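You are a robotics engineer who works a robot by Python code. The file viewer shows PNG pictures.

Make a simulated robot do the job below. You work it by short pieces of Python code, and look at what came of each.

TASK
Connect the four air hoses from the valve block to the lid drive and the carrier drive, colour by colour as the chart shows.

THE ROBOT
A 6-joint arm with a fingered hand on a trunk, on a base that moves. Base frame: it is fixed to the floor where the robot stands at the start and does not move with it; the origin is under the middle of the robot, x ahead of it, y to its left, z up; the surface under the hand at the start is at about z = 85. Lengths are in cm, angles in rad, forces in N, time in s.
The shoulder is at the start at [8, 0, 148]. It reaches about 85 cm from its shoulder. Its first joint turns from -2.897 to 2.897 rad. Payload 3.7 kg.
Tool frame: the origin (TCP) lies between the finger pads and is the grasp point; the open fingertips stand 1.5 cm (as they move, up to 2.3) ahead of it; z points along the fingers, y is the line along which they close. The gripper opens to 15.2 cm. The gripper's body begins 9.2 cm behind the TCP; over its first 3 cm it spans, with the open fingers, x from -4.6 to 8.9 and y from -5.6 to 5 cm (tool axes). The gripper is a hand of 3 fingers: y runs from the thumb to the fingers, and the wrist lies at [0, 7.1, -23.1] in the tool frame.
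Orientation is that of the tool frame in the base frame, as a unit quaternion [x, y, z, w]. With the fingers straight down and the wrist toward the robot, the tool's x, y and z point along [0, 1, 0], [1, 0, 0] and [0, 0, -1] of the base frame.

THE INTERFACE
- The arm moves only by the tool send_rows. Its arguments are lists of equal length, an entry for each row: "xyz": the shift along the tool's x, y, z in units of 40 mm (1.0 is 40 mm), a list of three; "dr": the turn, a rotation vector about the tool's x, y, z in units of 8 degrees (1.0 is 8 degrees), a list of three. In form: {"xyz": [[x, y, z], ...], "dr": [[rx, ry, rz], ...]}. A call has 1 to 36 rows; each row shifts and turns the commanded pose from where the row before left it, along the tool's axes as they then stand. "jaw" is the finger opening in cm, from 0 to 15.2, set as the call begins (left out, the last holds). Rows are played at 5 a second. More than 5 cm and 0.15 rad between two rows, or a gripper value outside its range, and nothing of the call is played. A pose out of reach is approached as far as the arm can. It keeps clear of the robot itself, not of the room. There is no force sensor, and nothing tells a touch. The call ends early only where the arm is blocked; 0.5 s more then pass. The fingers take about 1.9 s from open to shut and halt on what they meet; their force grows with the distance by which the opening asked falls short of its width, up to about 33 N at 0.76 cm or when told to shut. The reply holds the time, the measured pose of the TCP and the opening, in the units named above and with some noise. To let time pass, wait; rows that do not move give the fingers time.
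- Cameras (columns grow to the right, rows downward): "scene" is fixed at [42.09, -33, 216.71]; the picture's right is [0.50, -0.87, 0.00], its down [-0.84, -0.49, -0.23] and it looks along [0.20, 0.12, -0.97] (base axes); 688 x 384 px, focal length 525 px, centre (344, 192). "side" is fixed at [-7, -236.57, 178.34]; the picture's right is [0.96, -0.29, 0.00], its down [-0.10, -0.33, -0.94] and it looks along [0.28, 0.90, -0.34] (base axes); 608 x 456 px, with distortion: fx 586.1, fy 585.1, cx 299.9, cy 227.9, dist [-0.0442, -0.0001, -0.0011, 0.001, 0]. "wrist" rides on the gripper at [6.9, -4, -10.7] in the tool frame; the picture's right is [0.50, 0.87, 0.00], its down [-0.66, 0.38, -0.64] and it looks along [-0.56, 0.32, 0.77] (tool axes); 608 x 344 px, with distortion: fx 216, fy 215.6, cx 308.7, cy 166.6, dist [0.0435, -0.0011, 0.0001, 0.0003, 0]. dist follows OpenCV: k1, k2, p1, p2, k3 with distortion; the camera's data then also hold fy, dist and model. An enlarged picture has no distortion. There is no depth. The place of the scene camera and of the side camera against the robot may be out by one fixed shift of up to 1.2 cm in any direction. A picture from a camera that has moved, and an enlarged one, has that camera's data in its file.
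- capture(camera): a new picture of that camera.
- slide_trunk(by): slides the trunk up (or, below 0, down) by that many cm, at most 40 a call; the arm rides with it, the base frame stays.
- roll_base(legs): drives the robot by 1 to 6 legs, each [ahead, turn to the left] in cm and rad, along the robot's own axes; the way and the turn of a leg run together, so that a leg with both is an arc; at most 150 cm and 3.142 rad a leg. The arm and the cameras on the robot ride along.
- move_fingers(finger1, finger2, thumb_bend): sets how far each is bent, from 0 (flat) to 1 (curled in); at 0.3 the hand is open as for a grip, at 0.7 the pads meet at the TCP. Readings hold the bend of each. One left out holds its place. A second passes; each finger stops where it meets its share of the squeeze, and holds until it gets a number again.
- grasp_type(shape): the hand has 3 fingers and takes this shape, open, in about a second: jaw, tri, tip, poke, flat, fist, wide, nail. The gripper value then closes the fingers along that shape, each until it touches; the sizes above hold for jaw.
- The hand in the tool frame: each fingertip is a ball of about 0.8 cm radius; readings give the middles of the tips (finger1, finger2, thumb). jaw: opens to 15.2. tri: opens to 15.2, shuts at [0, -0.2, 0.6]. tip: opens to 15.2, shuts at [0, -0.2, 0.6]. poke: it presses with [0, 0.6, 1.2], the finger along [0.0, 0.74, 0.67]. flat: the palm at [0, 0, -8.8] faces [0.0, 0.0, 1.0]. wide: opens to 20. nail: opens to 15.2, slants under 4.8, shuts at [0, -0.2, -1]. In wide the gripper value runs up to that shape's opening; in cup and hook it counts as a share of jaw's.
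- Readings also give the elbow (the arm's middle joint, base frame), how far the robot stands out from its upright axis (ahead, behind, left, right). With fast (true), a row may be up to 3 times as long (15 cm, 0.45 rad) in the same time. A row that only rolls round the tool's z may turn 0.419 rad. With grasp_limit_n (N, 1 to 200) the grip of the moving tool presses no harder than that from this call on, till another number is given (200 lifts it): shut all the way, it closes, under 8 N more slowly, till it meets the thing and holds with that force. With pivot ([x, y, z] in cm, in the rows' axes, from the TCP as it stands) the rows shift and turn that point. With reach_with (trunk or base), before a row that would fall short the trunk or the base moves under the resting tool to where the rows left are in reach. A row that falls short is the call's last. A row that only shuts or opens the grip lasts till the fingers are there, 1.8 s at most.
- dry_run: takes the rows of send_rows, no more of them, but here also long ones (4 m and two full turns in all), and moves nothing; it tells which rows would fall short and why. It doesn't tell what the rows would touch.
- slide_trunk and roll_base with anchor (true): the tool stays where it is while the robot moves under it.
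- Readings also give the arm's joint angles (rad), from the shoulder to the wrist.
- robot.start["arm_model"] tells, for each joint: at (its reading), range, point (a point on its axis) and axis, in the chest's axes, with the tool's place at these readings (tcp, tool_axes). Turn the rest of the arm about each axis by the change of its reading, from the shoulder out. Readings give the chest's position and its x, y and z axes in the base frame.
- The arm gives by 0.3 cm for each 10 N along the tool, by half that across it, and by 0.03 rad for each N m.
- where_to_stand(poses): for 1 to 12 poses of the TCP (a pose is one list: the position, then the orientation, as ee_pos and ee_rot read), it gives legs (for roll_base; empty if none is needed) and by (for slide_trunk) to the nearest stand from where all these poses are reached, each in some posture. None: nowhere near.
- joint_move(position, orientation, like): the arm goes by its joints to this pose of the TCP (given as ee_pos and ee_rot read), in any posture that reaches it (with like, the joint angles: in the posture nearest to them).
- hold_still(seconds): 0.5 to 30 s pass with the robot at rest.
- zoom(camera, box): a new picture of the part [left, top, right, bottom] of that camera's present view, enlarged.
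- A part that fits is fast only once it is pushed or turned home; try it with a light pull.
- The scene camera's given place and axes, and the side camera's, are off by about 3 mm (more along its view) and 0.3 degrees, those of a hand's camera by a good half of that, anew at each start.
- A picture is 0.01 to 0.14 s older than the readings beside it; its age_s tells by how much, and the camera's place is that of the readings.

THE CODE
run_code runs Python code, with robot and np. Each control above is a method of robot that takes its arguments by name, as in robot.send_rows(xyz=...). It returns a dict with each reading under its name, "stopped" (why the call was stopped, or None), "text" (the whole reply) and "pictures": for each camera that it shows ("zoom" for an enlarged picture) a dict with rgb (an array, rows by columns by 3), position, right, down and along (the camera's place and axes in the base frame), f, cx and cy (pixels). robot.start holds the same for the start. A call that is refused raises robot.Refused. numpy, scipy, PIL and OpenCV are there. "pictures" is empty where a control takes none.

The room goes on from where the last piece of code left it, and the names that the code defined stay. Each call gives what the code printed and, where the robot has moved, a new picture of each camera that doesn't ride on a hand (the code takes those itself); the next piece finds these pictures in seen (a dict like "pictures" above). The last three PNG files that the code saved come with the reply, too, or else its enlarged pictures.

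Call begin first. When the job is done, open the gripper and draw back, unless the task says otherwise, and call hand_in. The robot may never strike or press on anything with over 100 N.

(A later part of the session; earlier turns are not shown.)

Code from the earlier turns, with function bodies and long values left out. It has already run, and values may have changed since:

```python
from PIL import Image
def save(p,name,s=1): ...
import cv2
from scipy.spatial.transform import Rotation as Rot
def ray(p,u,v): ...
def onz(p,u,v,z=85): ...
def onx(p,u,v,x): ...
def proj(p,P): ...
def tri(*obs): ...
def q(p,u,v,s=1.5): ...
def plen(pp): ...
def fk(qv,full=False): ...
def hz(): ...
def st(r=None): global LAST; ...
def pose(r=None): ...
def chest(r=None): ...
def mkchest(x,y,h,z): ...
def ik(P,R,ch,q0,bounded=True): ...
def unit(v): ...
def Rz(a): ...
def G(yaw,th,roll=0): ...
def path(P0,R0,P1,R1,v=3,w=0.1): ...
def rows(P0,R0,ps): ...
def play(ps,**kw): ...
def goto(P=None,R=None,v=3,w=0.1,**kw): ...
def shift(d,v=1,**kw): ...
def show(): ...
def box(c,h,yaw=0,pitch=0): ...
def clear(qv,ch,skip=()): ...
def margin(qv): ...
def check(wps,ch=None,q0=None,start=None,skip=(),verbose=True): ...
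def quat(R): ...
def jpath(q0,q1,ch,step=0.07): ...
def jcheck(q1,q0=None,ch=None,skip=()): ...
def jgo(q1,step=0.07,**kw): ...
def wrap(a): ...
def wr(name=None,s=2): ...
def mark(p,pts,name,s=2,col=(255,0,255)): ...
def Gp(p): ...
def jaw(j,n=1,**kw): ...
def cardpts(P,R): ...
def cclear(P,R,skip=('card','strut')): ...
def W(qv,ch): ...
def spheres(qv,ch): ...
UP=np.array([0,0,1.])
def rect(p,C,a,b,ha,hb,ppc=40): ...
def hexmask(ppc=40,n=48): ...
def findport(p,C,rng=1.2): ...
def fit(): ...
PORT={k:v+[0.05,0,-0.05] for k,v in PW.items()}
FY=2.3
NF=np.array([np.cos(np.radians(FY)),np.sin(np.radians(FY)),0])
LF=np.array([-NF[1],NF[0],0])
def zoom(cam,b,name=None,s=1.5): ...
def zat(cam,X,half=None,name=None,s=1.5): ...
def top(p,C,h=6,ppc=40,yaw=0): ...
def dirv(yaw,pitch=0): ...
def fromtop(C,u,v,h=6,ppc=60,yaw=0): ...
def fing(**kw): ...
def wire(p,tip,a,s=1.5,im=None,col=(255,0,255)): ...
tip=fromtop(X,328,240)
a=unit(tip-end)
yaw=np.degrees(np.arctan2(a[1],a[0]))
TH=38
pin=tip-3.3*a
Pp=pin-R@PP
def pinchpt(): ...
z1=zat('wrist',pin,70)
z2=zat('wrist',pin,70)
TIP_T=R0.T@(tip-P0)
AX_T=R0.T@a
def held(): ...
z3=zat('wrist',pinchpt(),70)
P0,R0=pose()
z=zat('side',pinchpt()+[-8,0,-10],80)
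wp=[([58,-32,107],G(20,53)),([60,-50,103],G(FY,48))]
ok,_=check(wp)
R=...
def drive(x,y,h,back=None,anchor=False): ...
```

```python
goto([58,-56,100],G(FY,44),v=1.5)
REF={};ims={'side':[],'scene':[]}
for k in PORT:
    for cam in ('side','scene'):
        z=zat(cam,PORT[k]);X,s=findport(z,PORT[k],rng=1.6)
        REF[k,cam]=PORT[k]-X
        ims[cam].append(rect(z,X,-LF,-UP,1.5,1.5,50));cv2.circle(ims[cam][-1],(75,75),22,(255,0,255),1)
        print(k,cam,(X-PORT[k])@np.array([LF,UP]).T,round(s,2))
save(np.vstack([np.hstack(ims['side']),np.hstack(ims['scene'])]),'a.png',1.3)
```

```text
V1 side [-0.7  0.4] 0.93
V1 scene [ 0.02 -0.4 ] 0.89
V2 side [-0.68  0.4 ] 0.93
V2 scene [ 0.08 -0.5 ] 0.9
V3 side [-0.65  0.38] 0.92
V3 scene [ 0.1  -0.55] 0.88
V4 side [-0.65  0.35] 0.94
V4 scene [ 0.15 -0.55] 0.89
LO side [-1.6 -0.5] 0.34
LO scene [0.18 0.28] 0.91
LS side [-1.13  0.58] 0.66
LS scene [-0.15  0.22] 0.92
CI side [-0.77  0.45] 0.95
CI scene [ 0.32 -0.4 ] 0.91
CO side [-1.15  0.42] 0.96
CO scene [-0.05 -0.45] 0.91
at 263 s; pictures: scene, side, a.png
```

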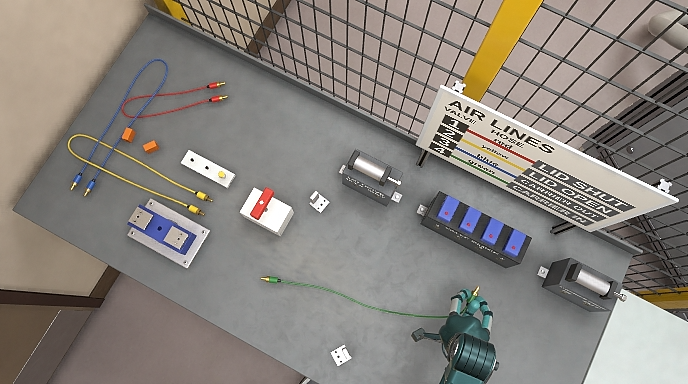

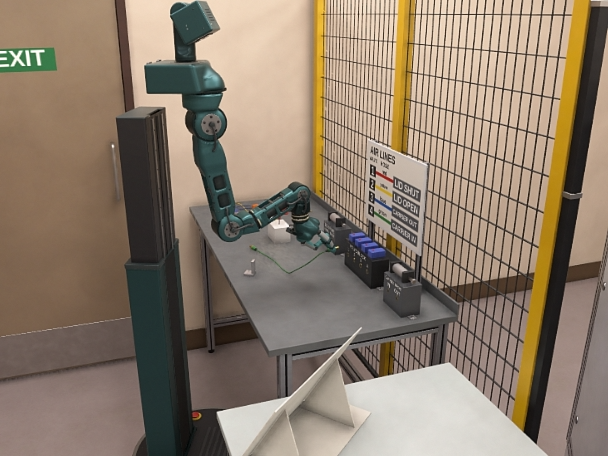

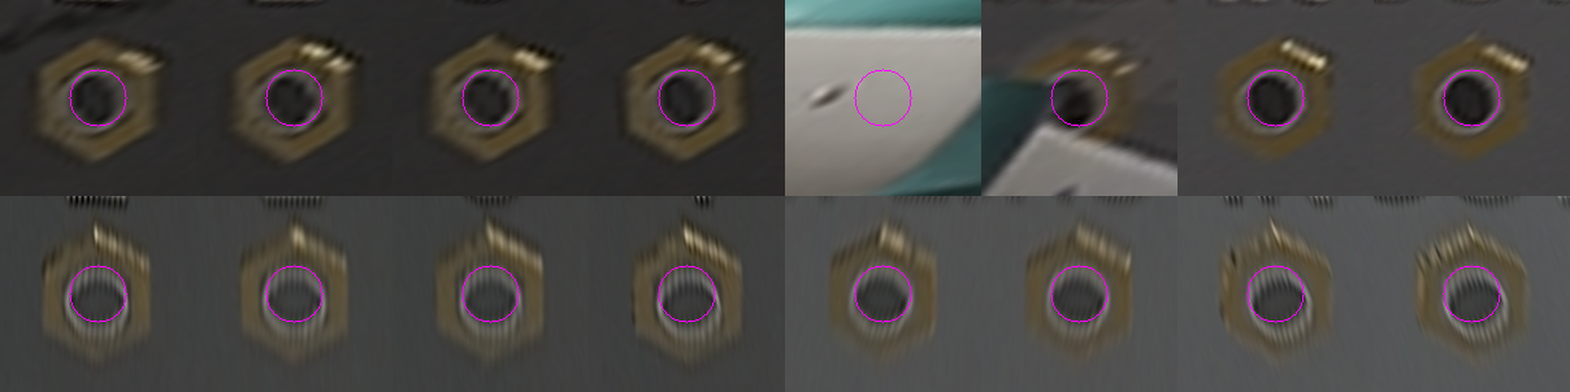

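```python
for k,dy in dict(CI=.2,CO=-.17,LO=.17,LS=-.17).items():
    PORT[k]=PORT[k]+dy*LF
    for cam in ('side','scene'): REF[k,cam]=REF[k,cam]+dy*LF
def zp(cam,k,X=None,half=None):
    z=zat(cam,PORT[k]-2*NF if X is None else X,half)
    if cam!='wrist': z['position']=z['position']+REF[k,cam]
    return z
def aimpose(k,gap,th=None):
    "tool pose that puts the held plug's tip gap cm before port k, on its axis"
    _,R0=pose();R0=G(FY,TH if th is None else th)
    ax=R0@AX_T;c=np.cross(ax,NF);R=Rot.from_rotvec(c/max(np.linalg.norm(c),1e-9)*np.arcsin(np.linalg.norm(c))).as_matrix()@R0
    return PORT[k]-gap*NF-R@TIP_T,R
def settle(P,R,n=2,tol=0.08,**kw):
    for i in range(n):
        P0,R0=pose()
        if np.linalg.norm(P0-P)<tol and Rot.from_matrix(R0.T@R).magnitude()<.008: break
        goto(P,R,**kw);st()
def view(k,name='a.png',hw=3.2,ppc=70,off=1.5):
    "both fixed cameras, redrawn on planes through the port axis: side view and top view"
    C=PORT[k]-off*NF;out=[];global VZ;VZ={}
    for cam in ('side','scene'):
        z=zp(cam,k);VZ[cam]=z
        vd=unit(C-z['position']);e1=unit(NF-vd*(NF@vd));e2=np.cross(vd,e1)
        im=rect(z,C,e1,e2,hw,hw*.7,ppc);H,Wd=im.shape[:2]
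        v=dict(rgb=im,position=z['position'],right=e1,down=e2,along=vd,f=ppc*np.linalg.norm(C-z['position']),cx=(Wd-1)/2,cy=(H-1)/2);VZ[cam+'r']=v
        raw=np.array(Image.fromarray(im).resize((int(Wd*1.5),int(H*1.5)),Image.LANCZOS))
        ov=wire(v,*held(),1.5)
        L=((proj(v,[PORT[k]-5*NF,PORT[k]+.5*NF])+.5)*1.5-.5).round().astype(int);cv2.line(ov,tuple(L[0]),tuple(L[1]),(0,255,255),1)
        out.append(np.vstack([raw,ov]))
    save(np.hstack(out),name)
Pa,Ra=aimpose('CI',2.0)
ok,_=check([(Pa+[-3,0,3],Ra),(Pa,Ra),aimpose('CI',-1.5)])
goto(Pa+[-3,0,3],Ra,v=1.5);settle(Pa,Ra,v=1);show()
view('CI')
```

```text
[ 63.46 -75.86  94.2 ] err 0.0 clear (7.9, 'car', 23) margin 0.09 q [ 0.01  0.33  0.    1.38 -0.01 -1.73 -0.43]
[ 66.46 -75.86  91.2 ] err 0.0 clear (4.9, 'car', 23) margin 0.36 q [-0.01  0.43  0.    1.1  -0.01 -1.55 -0.4 ]
[ 69.96 -75.72  91.2 ] err 0.0 clear (1.4, 'car', 23) margin 0.5 q [-0.04  0.57  0.    0.86 -0.01 -1.45 -0.37]
t 268.3 tcp [66.43, -75.92, 91.18] q [-0.012, 0.428, 0.0, 1.103, -0.012, -1.546, -0.401] base [9.44, -57.75, -0.375] chest z 147.69 tips [[1.33, 0.8, 1.14], [-1.2, 0.7, 1.0], [-0.04, 2.99, -4.02]]
at 268 s; pictures: scene, side, a.png
```

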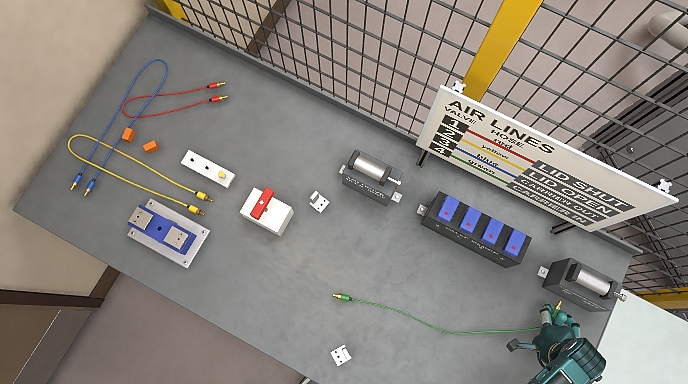

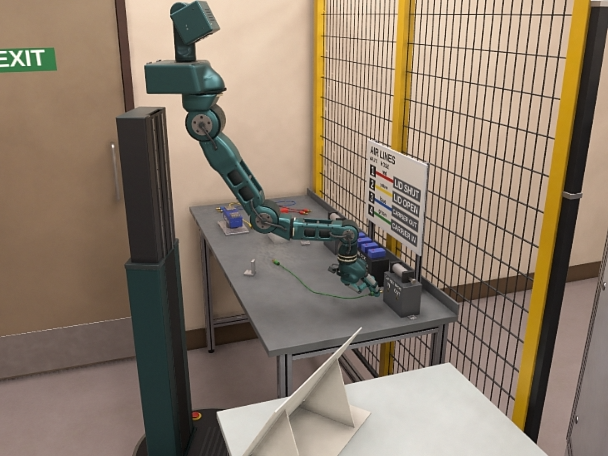

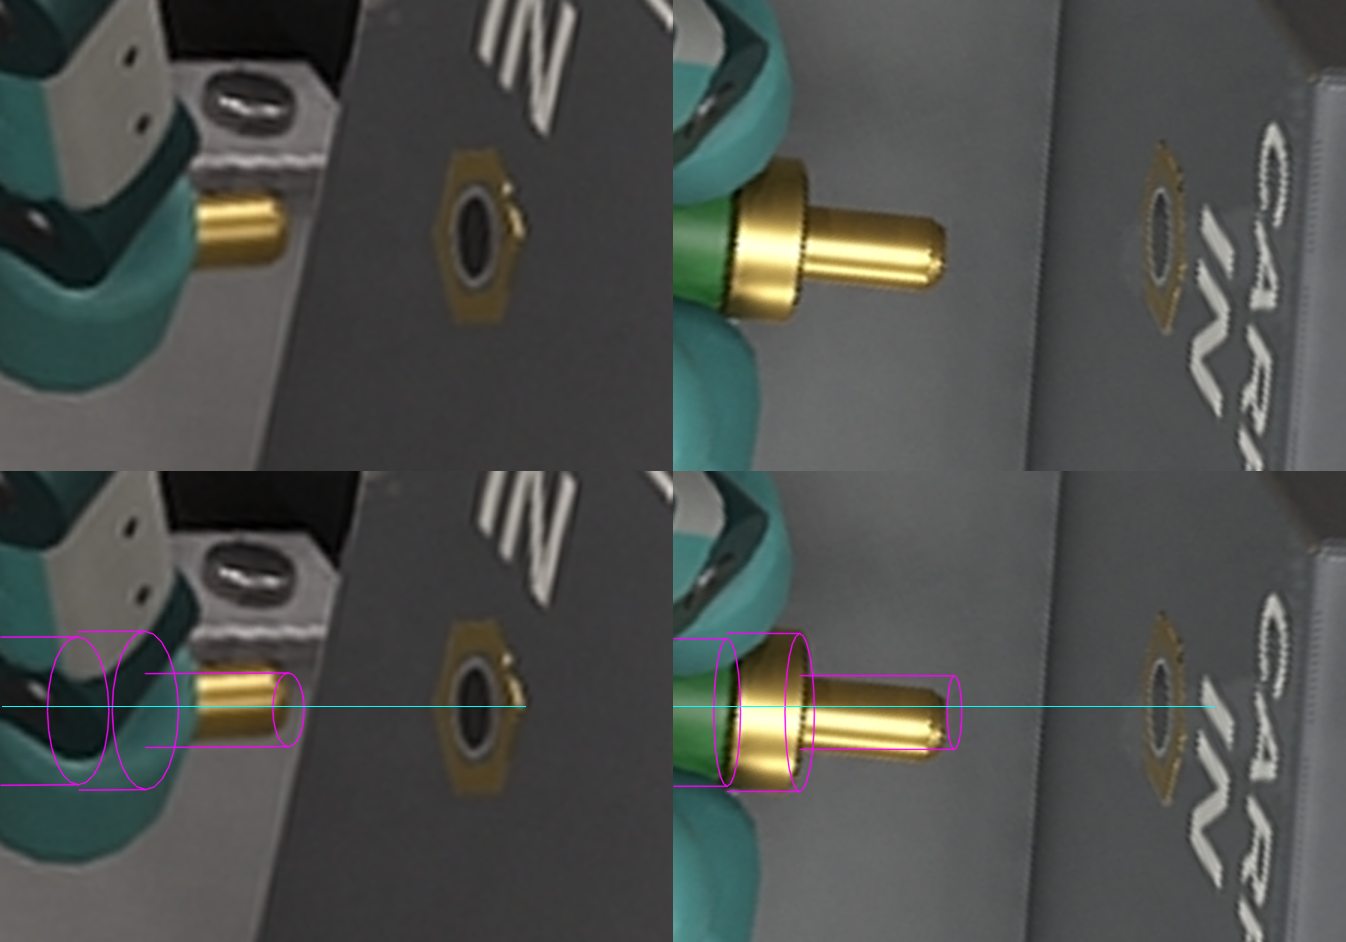

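```python
def stem(v,ppc=70):
    im=v['rgb'].astype(np.float32);H,Wd=im.shape[:2]
    br=cv2.GaussianBlur((im[...,0]-im[...,2])/(im[...,0]+im[...,2]+30),(0,0),1.0)
    m=(br>0.13)|((im[...,0]>190)&(im[...,0]-im[...,2]>35))
    u0,v0=proj(v,held()[0]-0.6*held()[1])
    n,lab,stt,cen=cv2.connectedComponentsWithStats(m.astype(np.uint8))
    ys,xs=np.nonzero(m&(stt[lab,4]>300));i=np.argmin((xs-u0)**2+(ys-v0)**2);mm=lab==lab[ys[i],xs[i]]
    cols=np.nonzero(mm.sum(0)>0.25*ppc)[0];xe=cols.max()
    U=[];C=[]
    for x in range(int(xe-1.35*ppc),int(xe-0.22*ppc)):
        y=np.nonzero(mm[:,x])[0]
        if len(y) and 0.62*ppc<y.max()-y.min()+1<0.80*ppc: U.append(x);C.append((y.max()+y.min())/2)
    c=np.polyfit(U,C,1);return xe,c,len(U)/ppc
def measure(k,useax=True,upd=True):
    global TIP_T,AX_T
    ob=[];ns=[]
    for cam in ('side','scene'):
        v=VZ[cam+'r'];xe,c,L=stem(v)
        xt=xe-0.25*70*abs(v['along']@NF)
        ob.append((v,xt,np.polyval(c,xt)))
        ns.append(np.cross(ray(v,xt,np.polyval(c,xt))[1],ray(v,xt-70,np.polyval(c,xt-70))[1]));print(cam,'len',round(L,2),'slope',round(np.degrees(c[0]),1),end='; ')
    T,e=tri(*ob);a=unit(np.cross(*ns));a*=np.sign(a@NF)
    B=np.array([NF,LF,UP]);print('tip',B@(T-PORT[k]),e,'yaw,pitch',np.degrees((B@a)[1:]))
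    if upd:
        P0,R0=pose();TIP_T=R0.T@(T-P0)
        if useax: AX_T=R0.T@a
    return B@(T-PORT[k])
measure('CI')
Pa,Ra=aimpose('CI',0.8);settle(Pa,Ra,v=0.5,w=.03);show()
view('CI');measure('CI',useax=False)
```

```text
side len 0.63 slope -3.2; scene len 1.07 slope 5.9; tip [-2.21 -0.15  0.18] [0.01, 0.01] yaw,pitch [-4.16  5.72]
t 271.1 tcp [67.95, -76.07, 91.33] q [-0.03, 0.581, 0.0, 0.871, -0.051, -1.562, -0.452] base [9.44, -57.75, -0.375] chest z 147.69 tips [[1.33, 0.8, 1.14], [-1.2, 0.7, 1.0], [0.02, 2.95, -4.03]]
side len 0.34 slope -3.0; scene len 1.04 slope -0.2; tip [-0.27 -0.22  0.09] [0.46, 0.46] yaw,pitch [1.07 2.47]
at 271 s; pictures: scene, side, a.png
```

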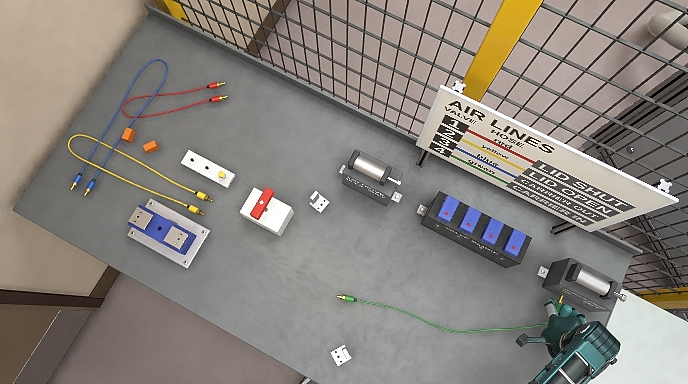

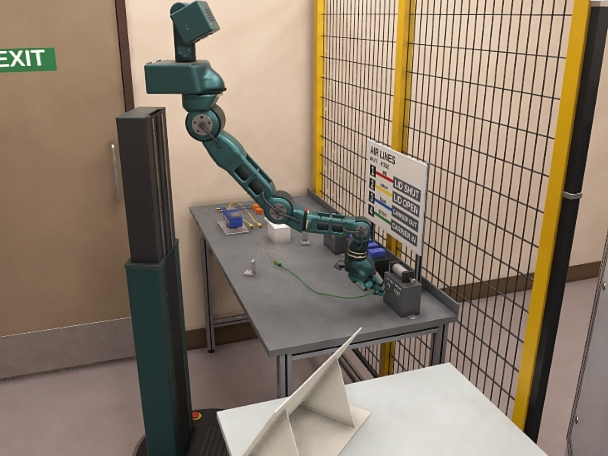

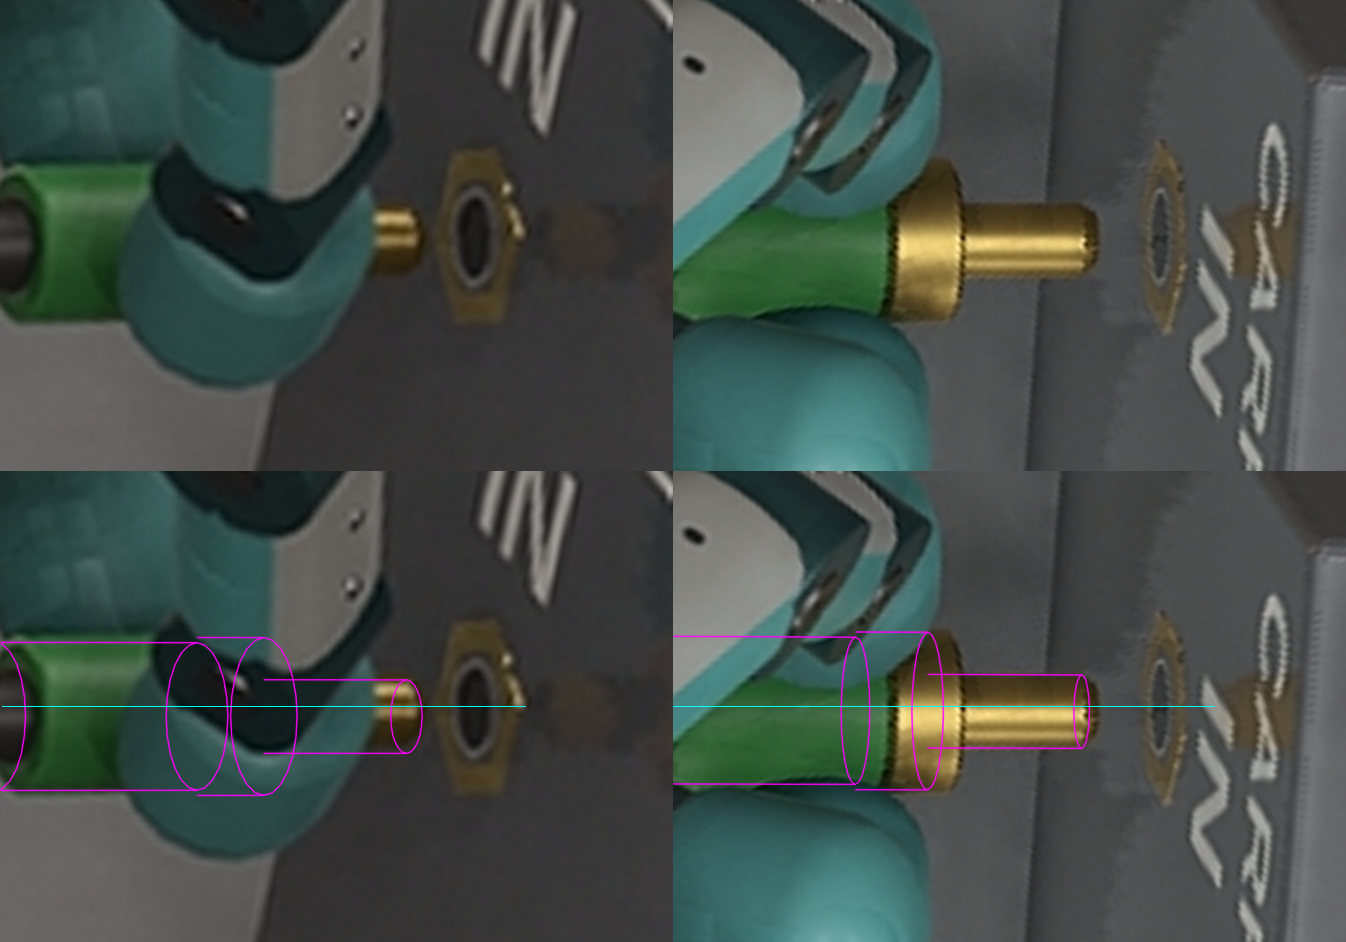

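```python
def setheld(k,g,dl=0,dz=0):
    global TIP_T
    P0,R0=pose();TIP_T=R0.T@(PORT[k]+g*NF+dl*LF+dz*UP-P0)
def nudge(f=0,l=0,u=0,v=0.15):
    P0,R0=pose();d=f*NF+l*LF+u*UP
    play(path(P0,R0,P0+d,R0,v));st();P1,R1=pose();print('moved',np.array([NF,LF,UP])@(P1-P0),'turn',np.degrees(Rot.from_matrix(R1@R0.T).as_rotvec()),LAST['fingertips'][:2])
setheld('CI',-0.63,-0.06,-0.02)
nudge(0.3,0.06,0.02);nudge(0.8)
view('CI')
```

```text
moved [0.32 0.22 0.04] turn [0. 0. 0.] [[1.33, 0.8, 1.14], [-1.2, 0.7, 1.0]]
moved [ 0.73 -0.19 -0.12] turn [-0.07  0.23  0.49] [[1.33, 0.8, 1.14], [-1.2, 0.7, 1.0]]
at 275 s; pictures: scene, side, a.png
```

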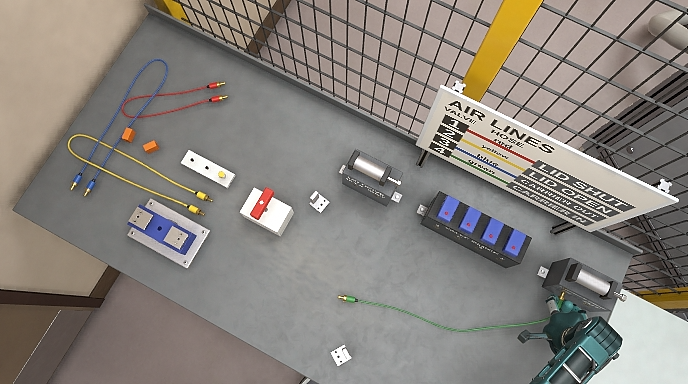

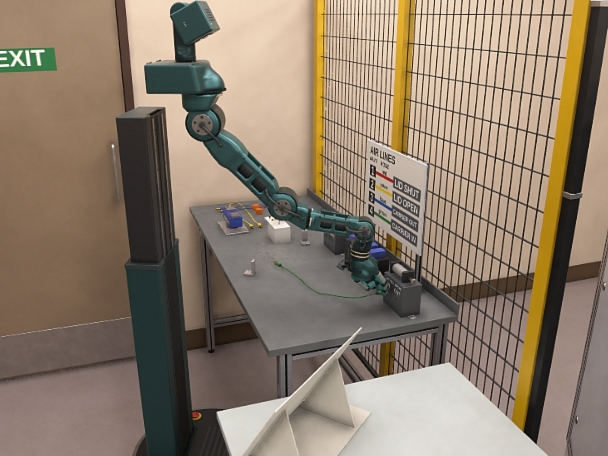

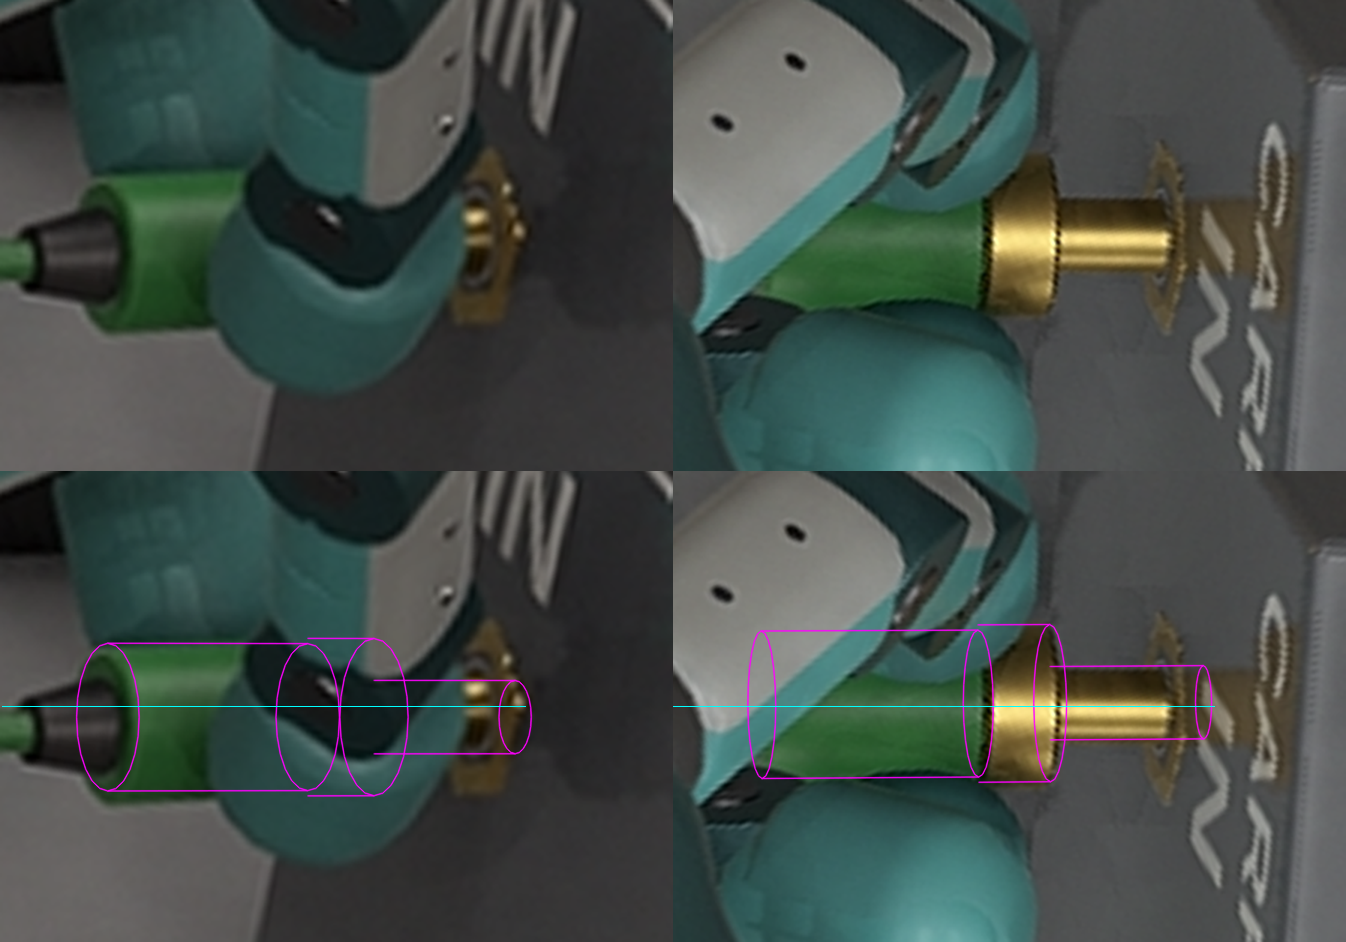

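```python
nudge(1.05,0,0.08)
view('CI')
```

```text
moved [1.03 0.06 0.19] turn [0. 0. 0.] [[1.24, 0.78, 0.96], [-1.08, 0.55, 0.93]]
at 279 s; pictures: scene, side, a.png
```

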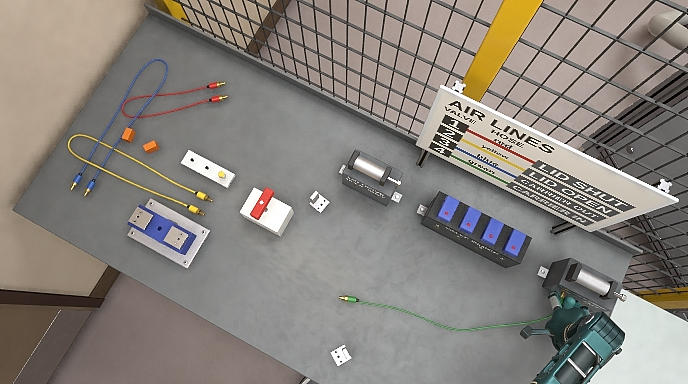

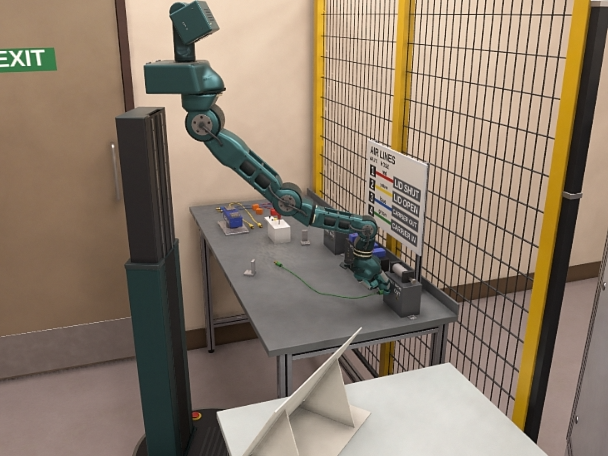

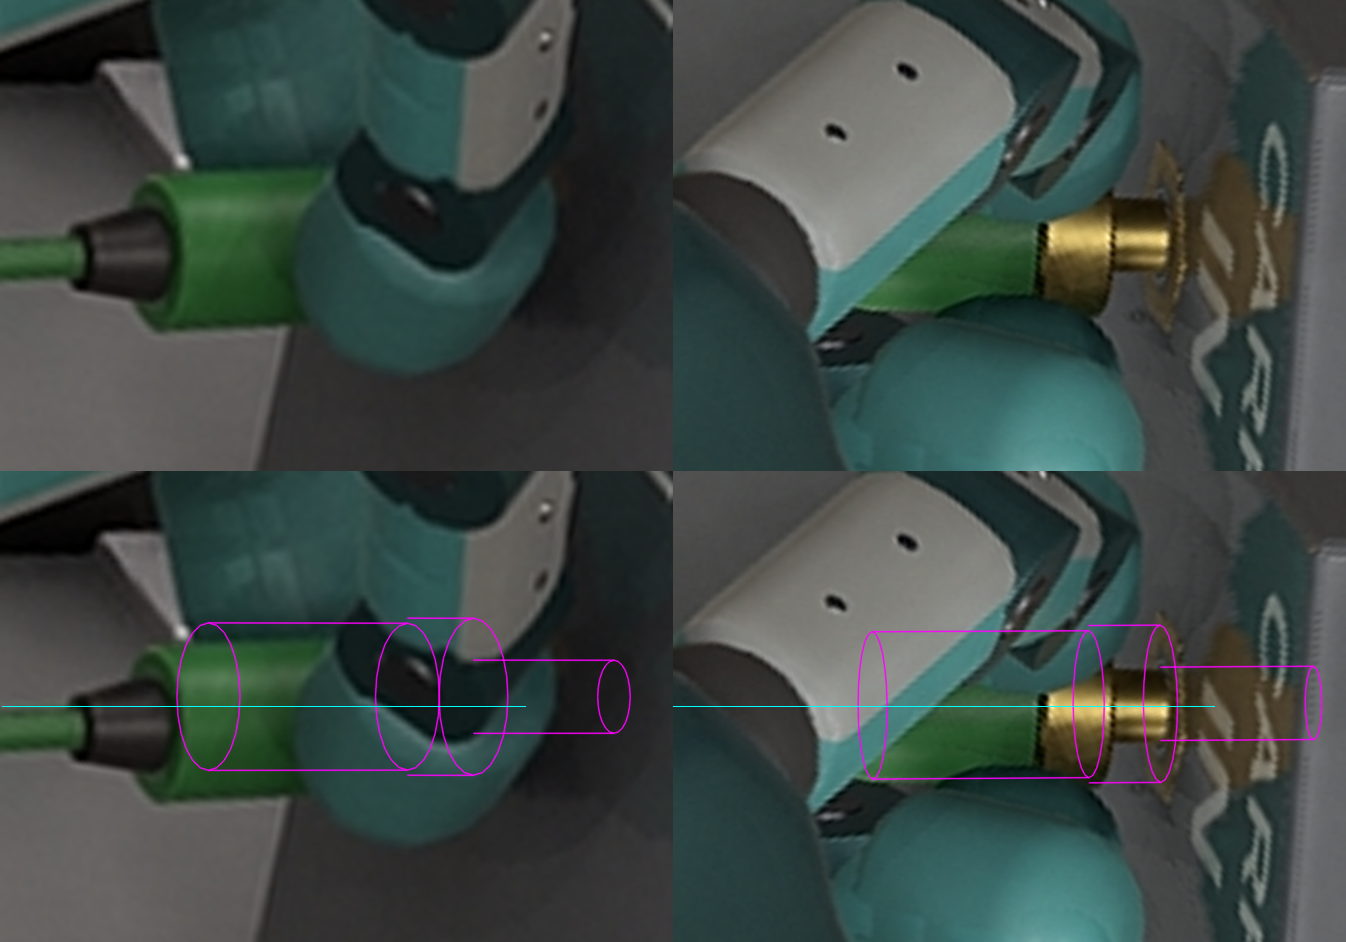

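```python
BF=np.array([NF,LF,UP])
print('pinch rel',BF@(pinchpt()-PORT['CI']))
fing(finger1=0.62,finger2=0.62)
view('CI','a.png',hw=3.6,off=2.2)
print('pinch rel',BF@(pinchpt()-PORT['CI']))
```

```text
pinch rel [-1.63 -0.16  0.48]
bend [0.62, 0.62, 1.0] [[2.0, 0.99, 0.8], [-2.06, 1.07, 0.68], [0.06, 2.99, -4.03]]
pinch rel [-1.29 -0.3   0.94]
at 282 s; pictures: scene, side, a.png
```

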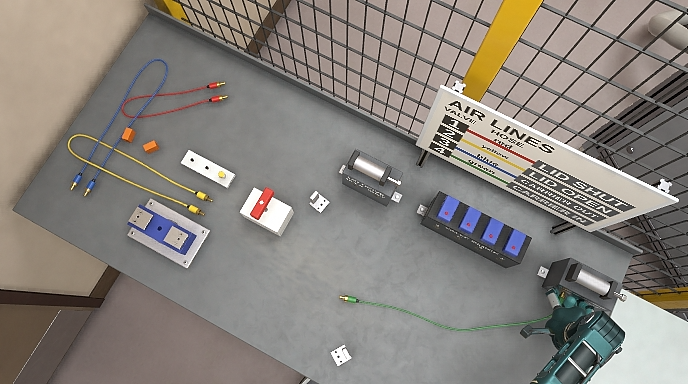

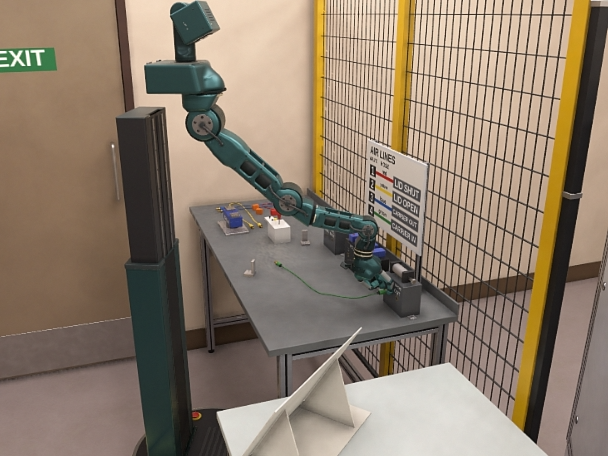

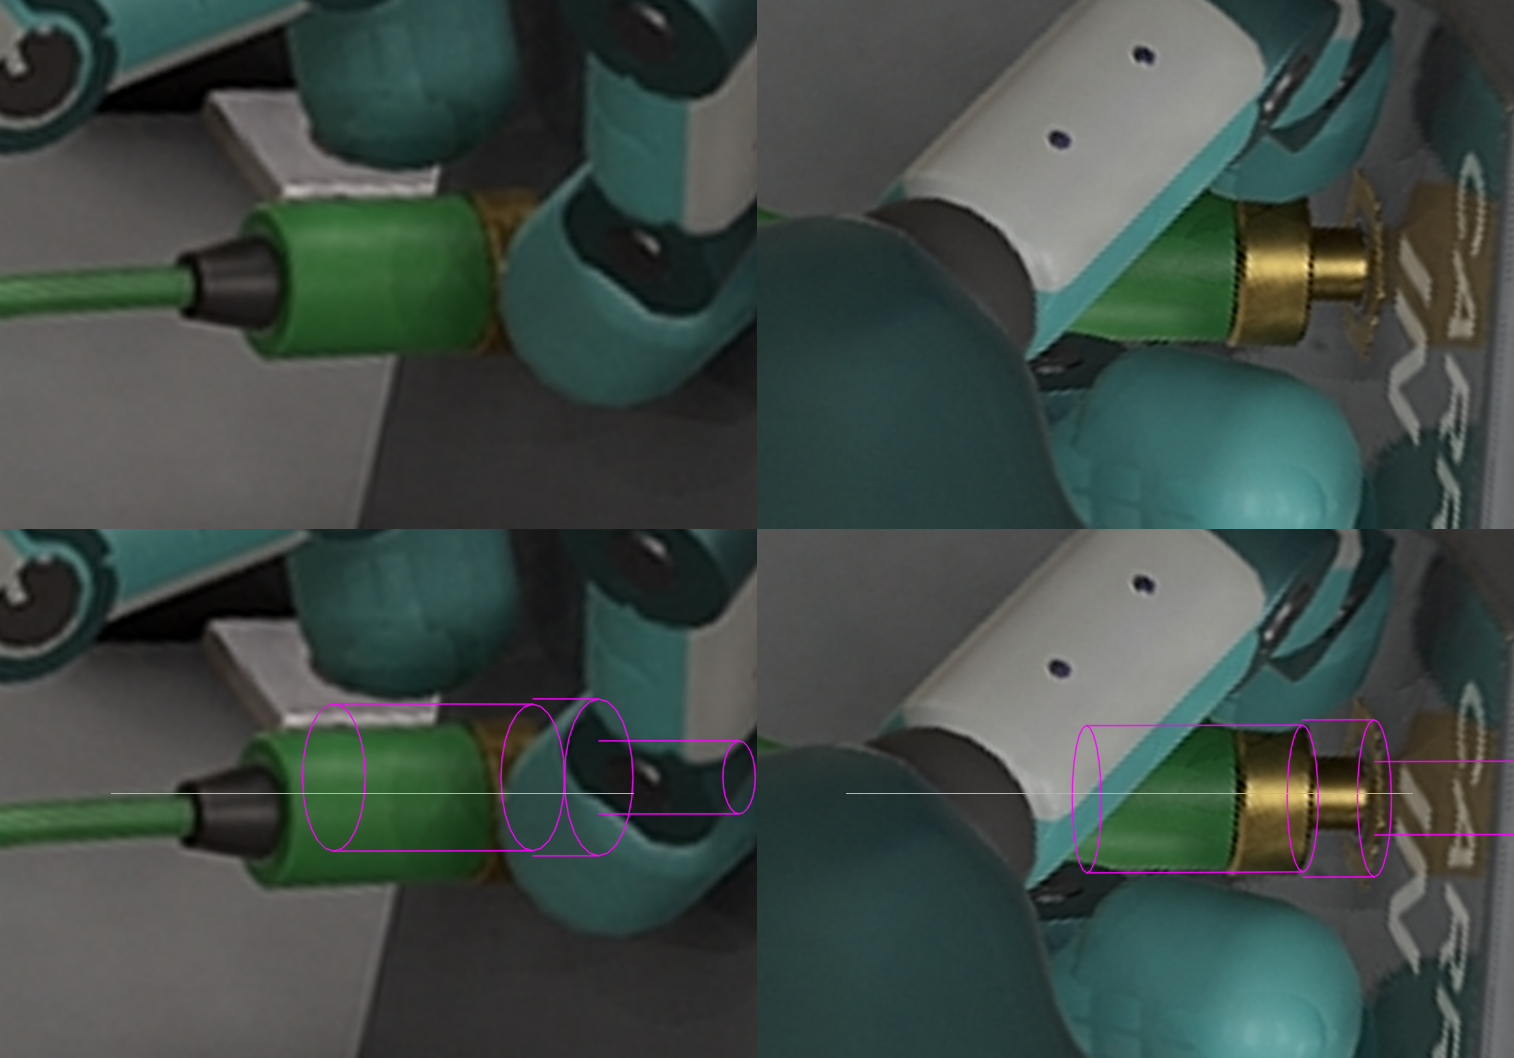

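```python
PB=np.array([0,0.58,0.6])
Rb=G(FY,36)
Pb=PORT['CI']-4.4*NF-0.1*UP-Rb@PB
fing(finger1=0.6,finger2=0.6)
goto(Pb,Rb,v=0.6);st();settle(Pb,Rb,n=1)
fing(finger1=0.68,finger2=0.68);print('pinch rel',BF@(pinchpt()-PORT['CI']))
setheld('CI',0.95)
view('CI','a.png',hw=3.6,off=2.6)
z=zat('wrist',pinchpt(),70,'b.png',1.3)
```

```text
bend [0.6, 0.6, 1.0] [[2.32, 1.39, 0.62], [-2.23, 1.36, 0.58], [0.06, 2.99, -4.03]]
bend [0.68, 0.68, 1.0] [[1.15, 0.62, 0.56], [-1.03, 0.65, 0.53], [-0.05, 2.99, -4.11]]
pinch rel [-4.37 -0.01 -0.07]
at 287 s; pictures: scene, side, a.png, b.png
```

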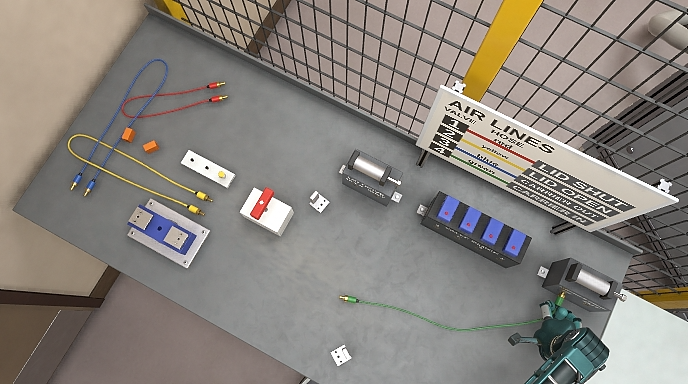

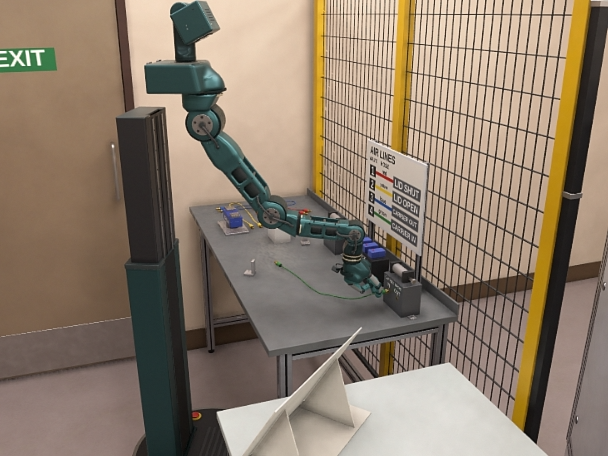

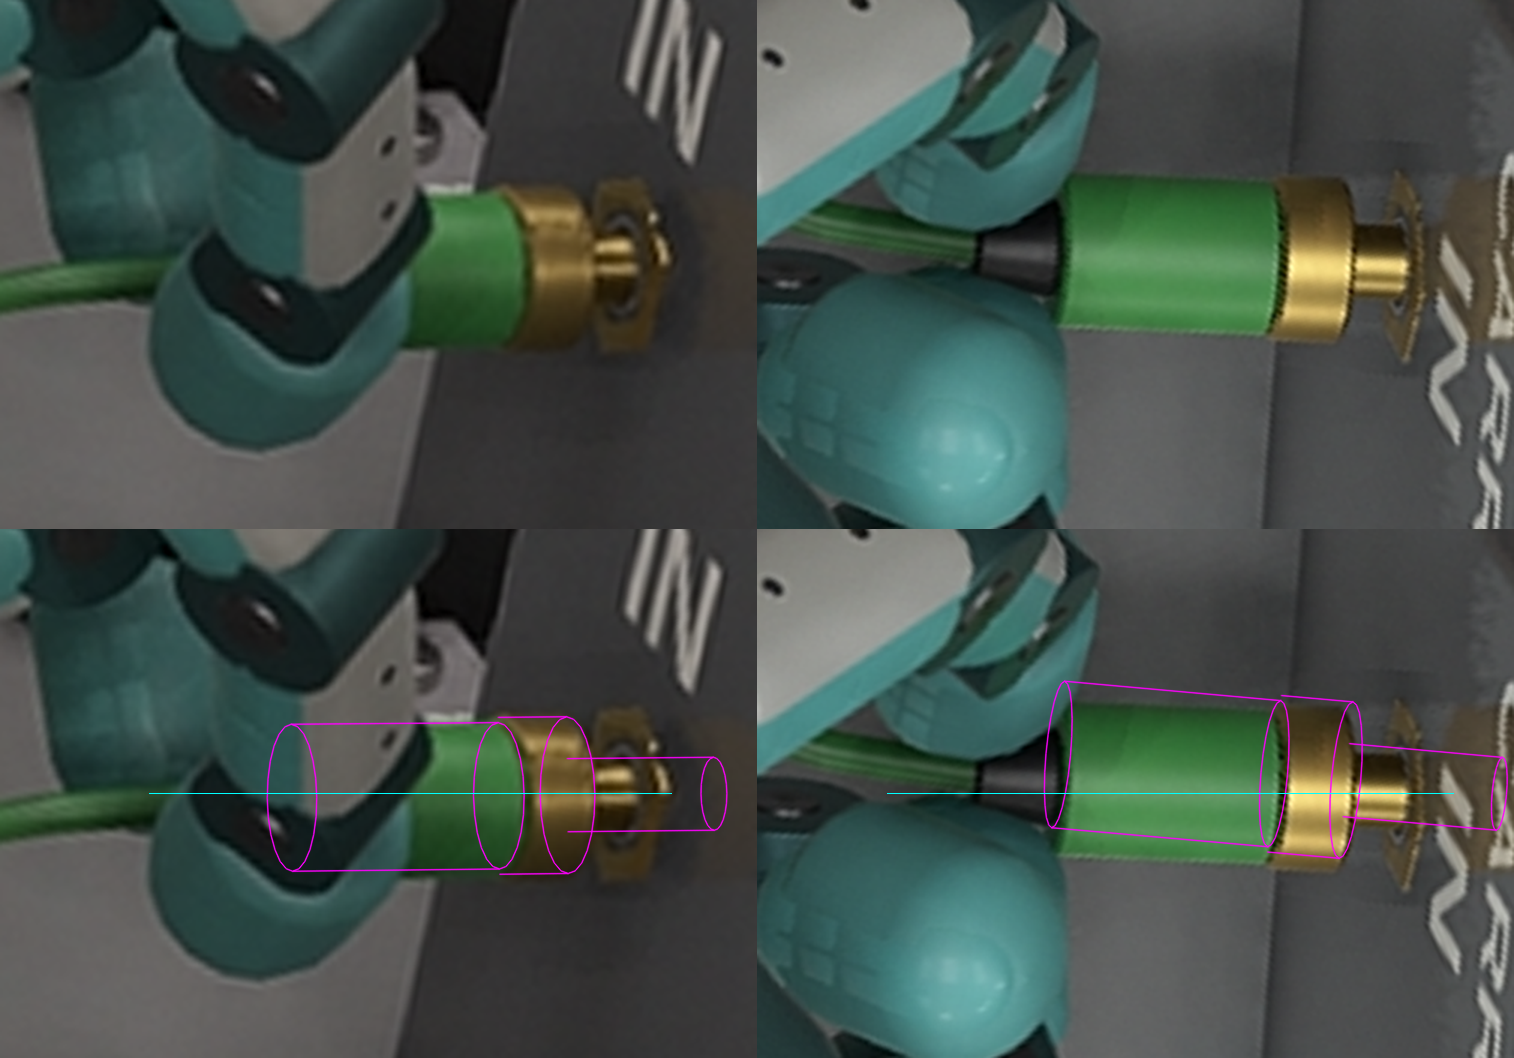

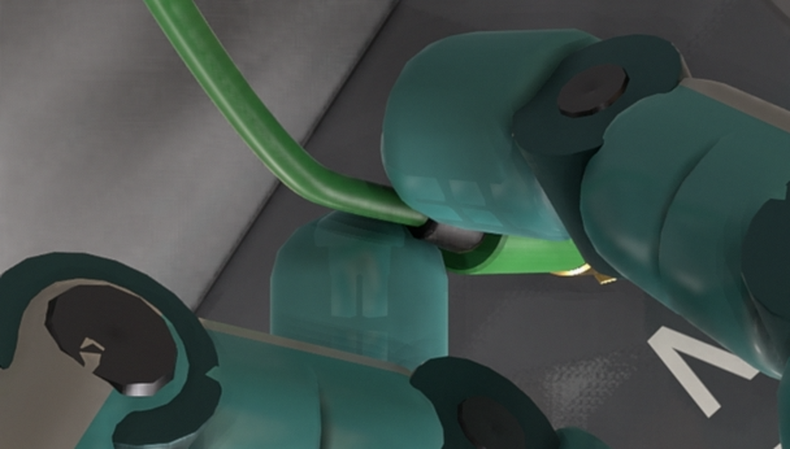

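```python
fing(finger1=0.695,finger2=0.695)
nudge(1.0,0.03,0)
print('pinch rel',BF@(pinchpt()-PORT['CI']))
def view(k,name='a.png',hw=3.2,ppc=70,off=1.5,ov=True):
    C=PORT[k]-off*NF;out=[];global VZ;VZ={}
    for cam in ('side','scene'):
        z=zp(cam,k);VZ[cam]=z
        vd=unit(C-z['position']);e1=unit(NF-vd*(NF@vd));e2=np.cross(vd,e1)
        im=rect(z,C,e1,e2,hw,hw*.6,ppc);H,Wd=im.shape[:2]
        v=dict(rgb=im,position=z['position'],right=e1,down=e2,along=vd,f=ppc*np.linalg.norm(C-z['position']),cx=(Wd-1)/2,cy=(H-1)/2);VZ[cam+'r']=v
        o=wire(v,*held(),1.5) if ov else np.array(Image.fromarray(im).resize((int(Wd*1.5),int(H*1.5)),Image.LANCZOS))
        L=((proj(v,[PORT[k]-6*NF,PORT[k]+.5*NF])+.5)*1.5-.5).round().astype(int);cv2.line(o,tuple(L[0]),tuple(L[1]),(0,255,255),1)
        out.append(o)
    save(np.hstack(out),name)
view('CI','a.png',hw=3.6,off=2.6,ov=False)
```

```text
bend [0.65, 0.71, 1.0] [[1.39, 0.77, 0.73], [-0.53, 0.4, 0.49], [0.03, 2.9, -4.21]]
moved [ 0.6   0.23 -0.32] turn [0.07 0.44 0.03] [[0.55, 0.29, 0.48], [-0.35, 0.23, 0.74]]
pinch rel [-4.12  0.15 -0.65]
at 292 s; pictures: scene, side, a.png
```

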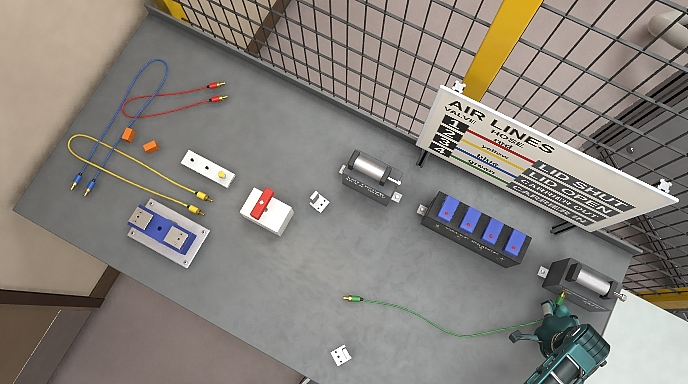

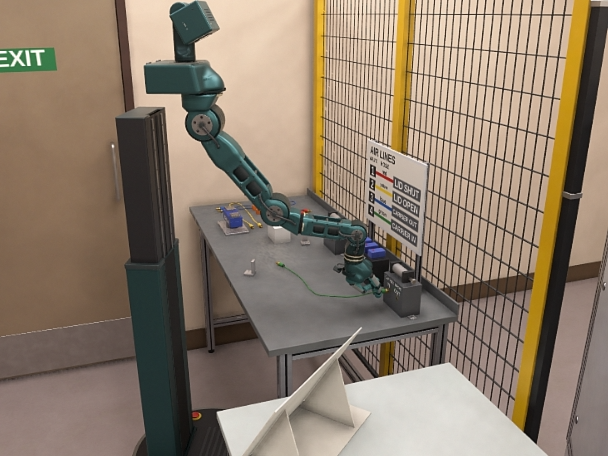

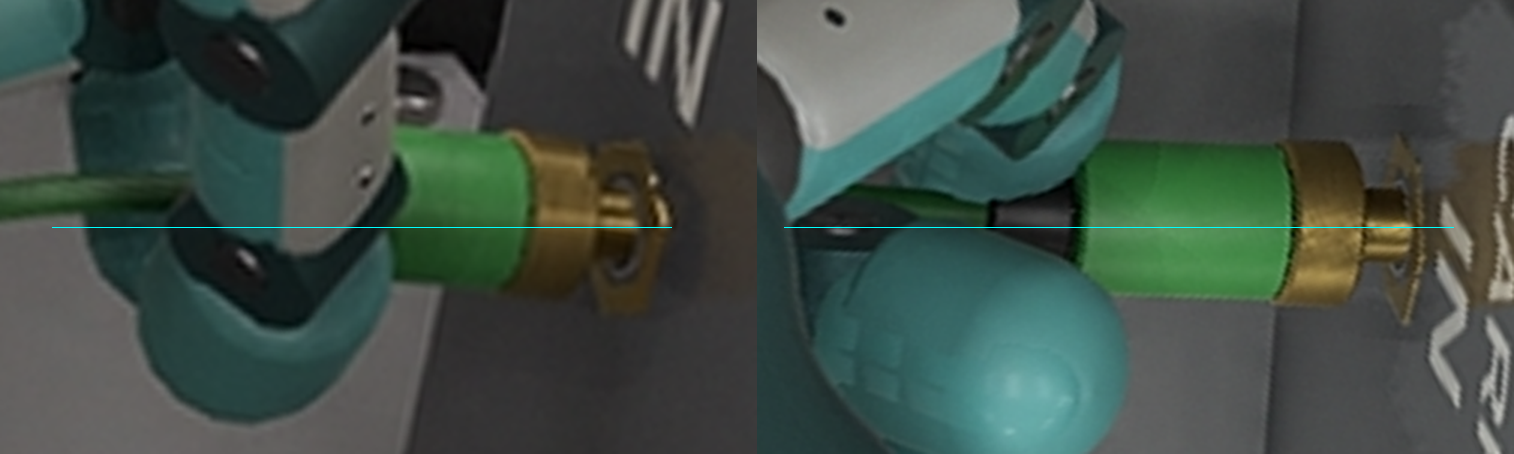

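```python
nudge(-1.0,0,0,v=.3)
fing(finger1=0.6,finger2=0.6)
view('CI','a.png',hw=3.6,off=2.6,ov=False)
show()
```

```text
moved [-0.57 -0.04  0.31] turn [-0.14 -0.52 -0.05] [[0.92, 0.63, 0.7], [-0.41, 0.23, 0.8]]
bend [0.6, 0.6, 0.99] [[2.27, 1.25, 0.71], [-2.29, 1.3, 0.71], [0.06, 2.87, -3.92]]
t 299.2 tcp [67.47, -75.6, 90.57] q [-0.033, 0.504, 0.0, 0.963, -0.023, -1.532, -0.377] base [9.44, -57.75, -0.375] chest z 147.76 tips [[2.27, 1.25, 0.71], [-2.29, 1.3, 0.71], [0.06, 2.87, -3.92]]
at 300 s; pictures: scene, side, a.png
```

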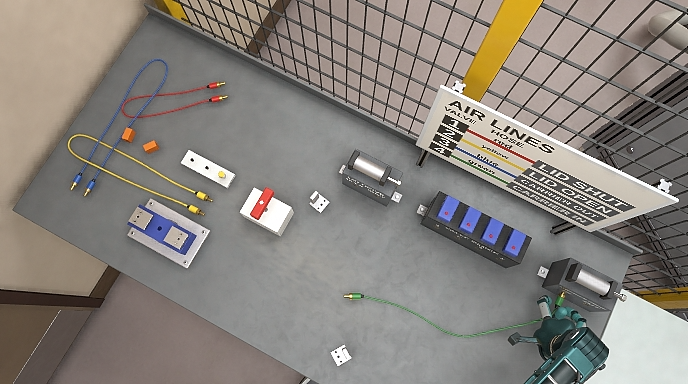

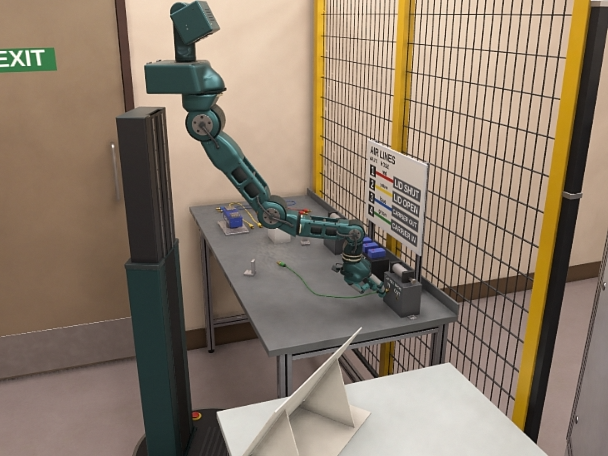

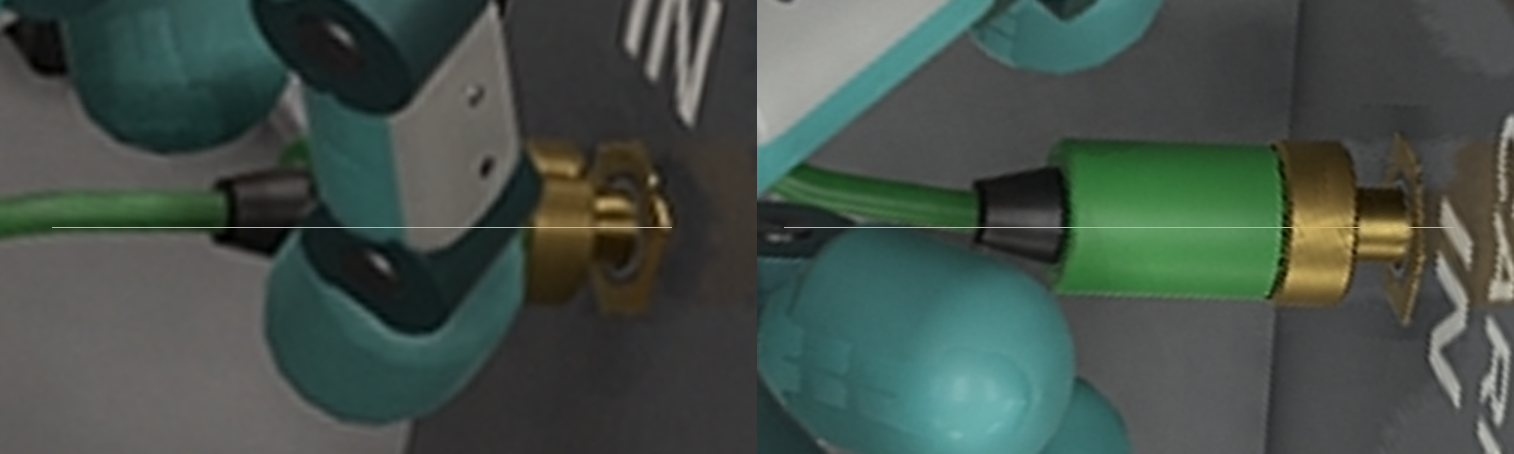

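```python
PQ=np.array([0,0.75,0.95])
Rb=G(FY,36)
Pb=PORT['CI']-2.4*NF+0.05*UP-Rb@PQ
goto(Pb,Rb,v=0.6);st();settle(Pb,Rb,n=1)
fing(finger1=0.7,finger2=0.7);print('pinch rel',BF@(pinchpt()-PORT['CI']))
def snap(k,**kw):
    view(k,'tmp.png',**{**dict(hw=3.4,off=2.2,ov=False),**kw});im=np.array(Image.open('tmp.png'));import os;os.remove('tmp.png');return im
ims=[snap('CI')]
nudge(-0.4);print('pinch rel',BF@(pinchpt()-PORT['CI']));ims.append(snap('CI'))
save(np.vstack(ims),'a.png')
```

```text
bend [0.65, 0.65, 1.0] [[1.27, 0.69, 0.87], [-1.26, 0.82, 0.97], [0.06, 2.87, -3.92]]
pinch rel [-2.39  0.02  0.07]
moved [-0.19  0.06  0.03] turn [ 0.08 -0.23  0.02] [[1.3, 0.67, 1.02], [-1.26, 0.82, 0.97]]
pinch rel [-2.55  0.09  0.03]
at 306 s; pictures: scene, side, a.png
```

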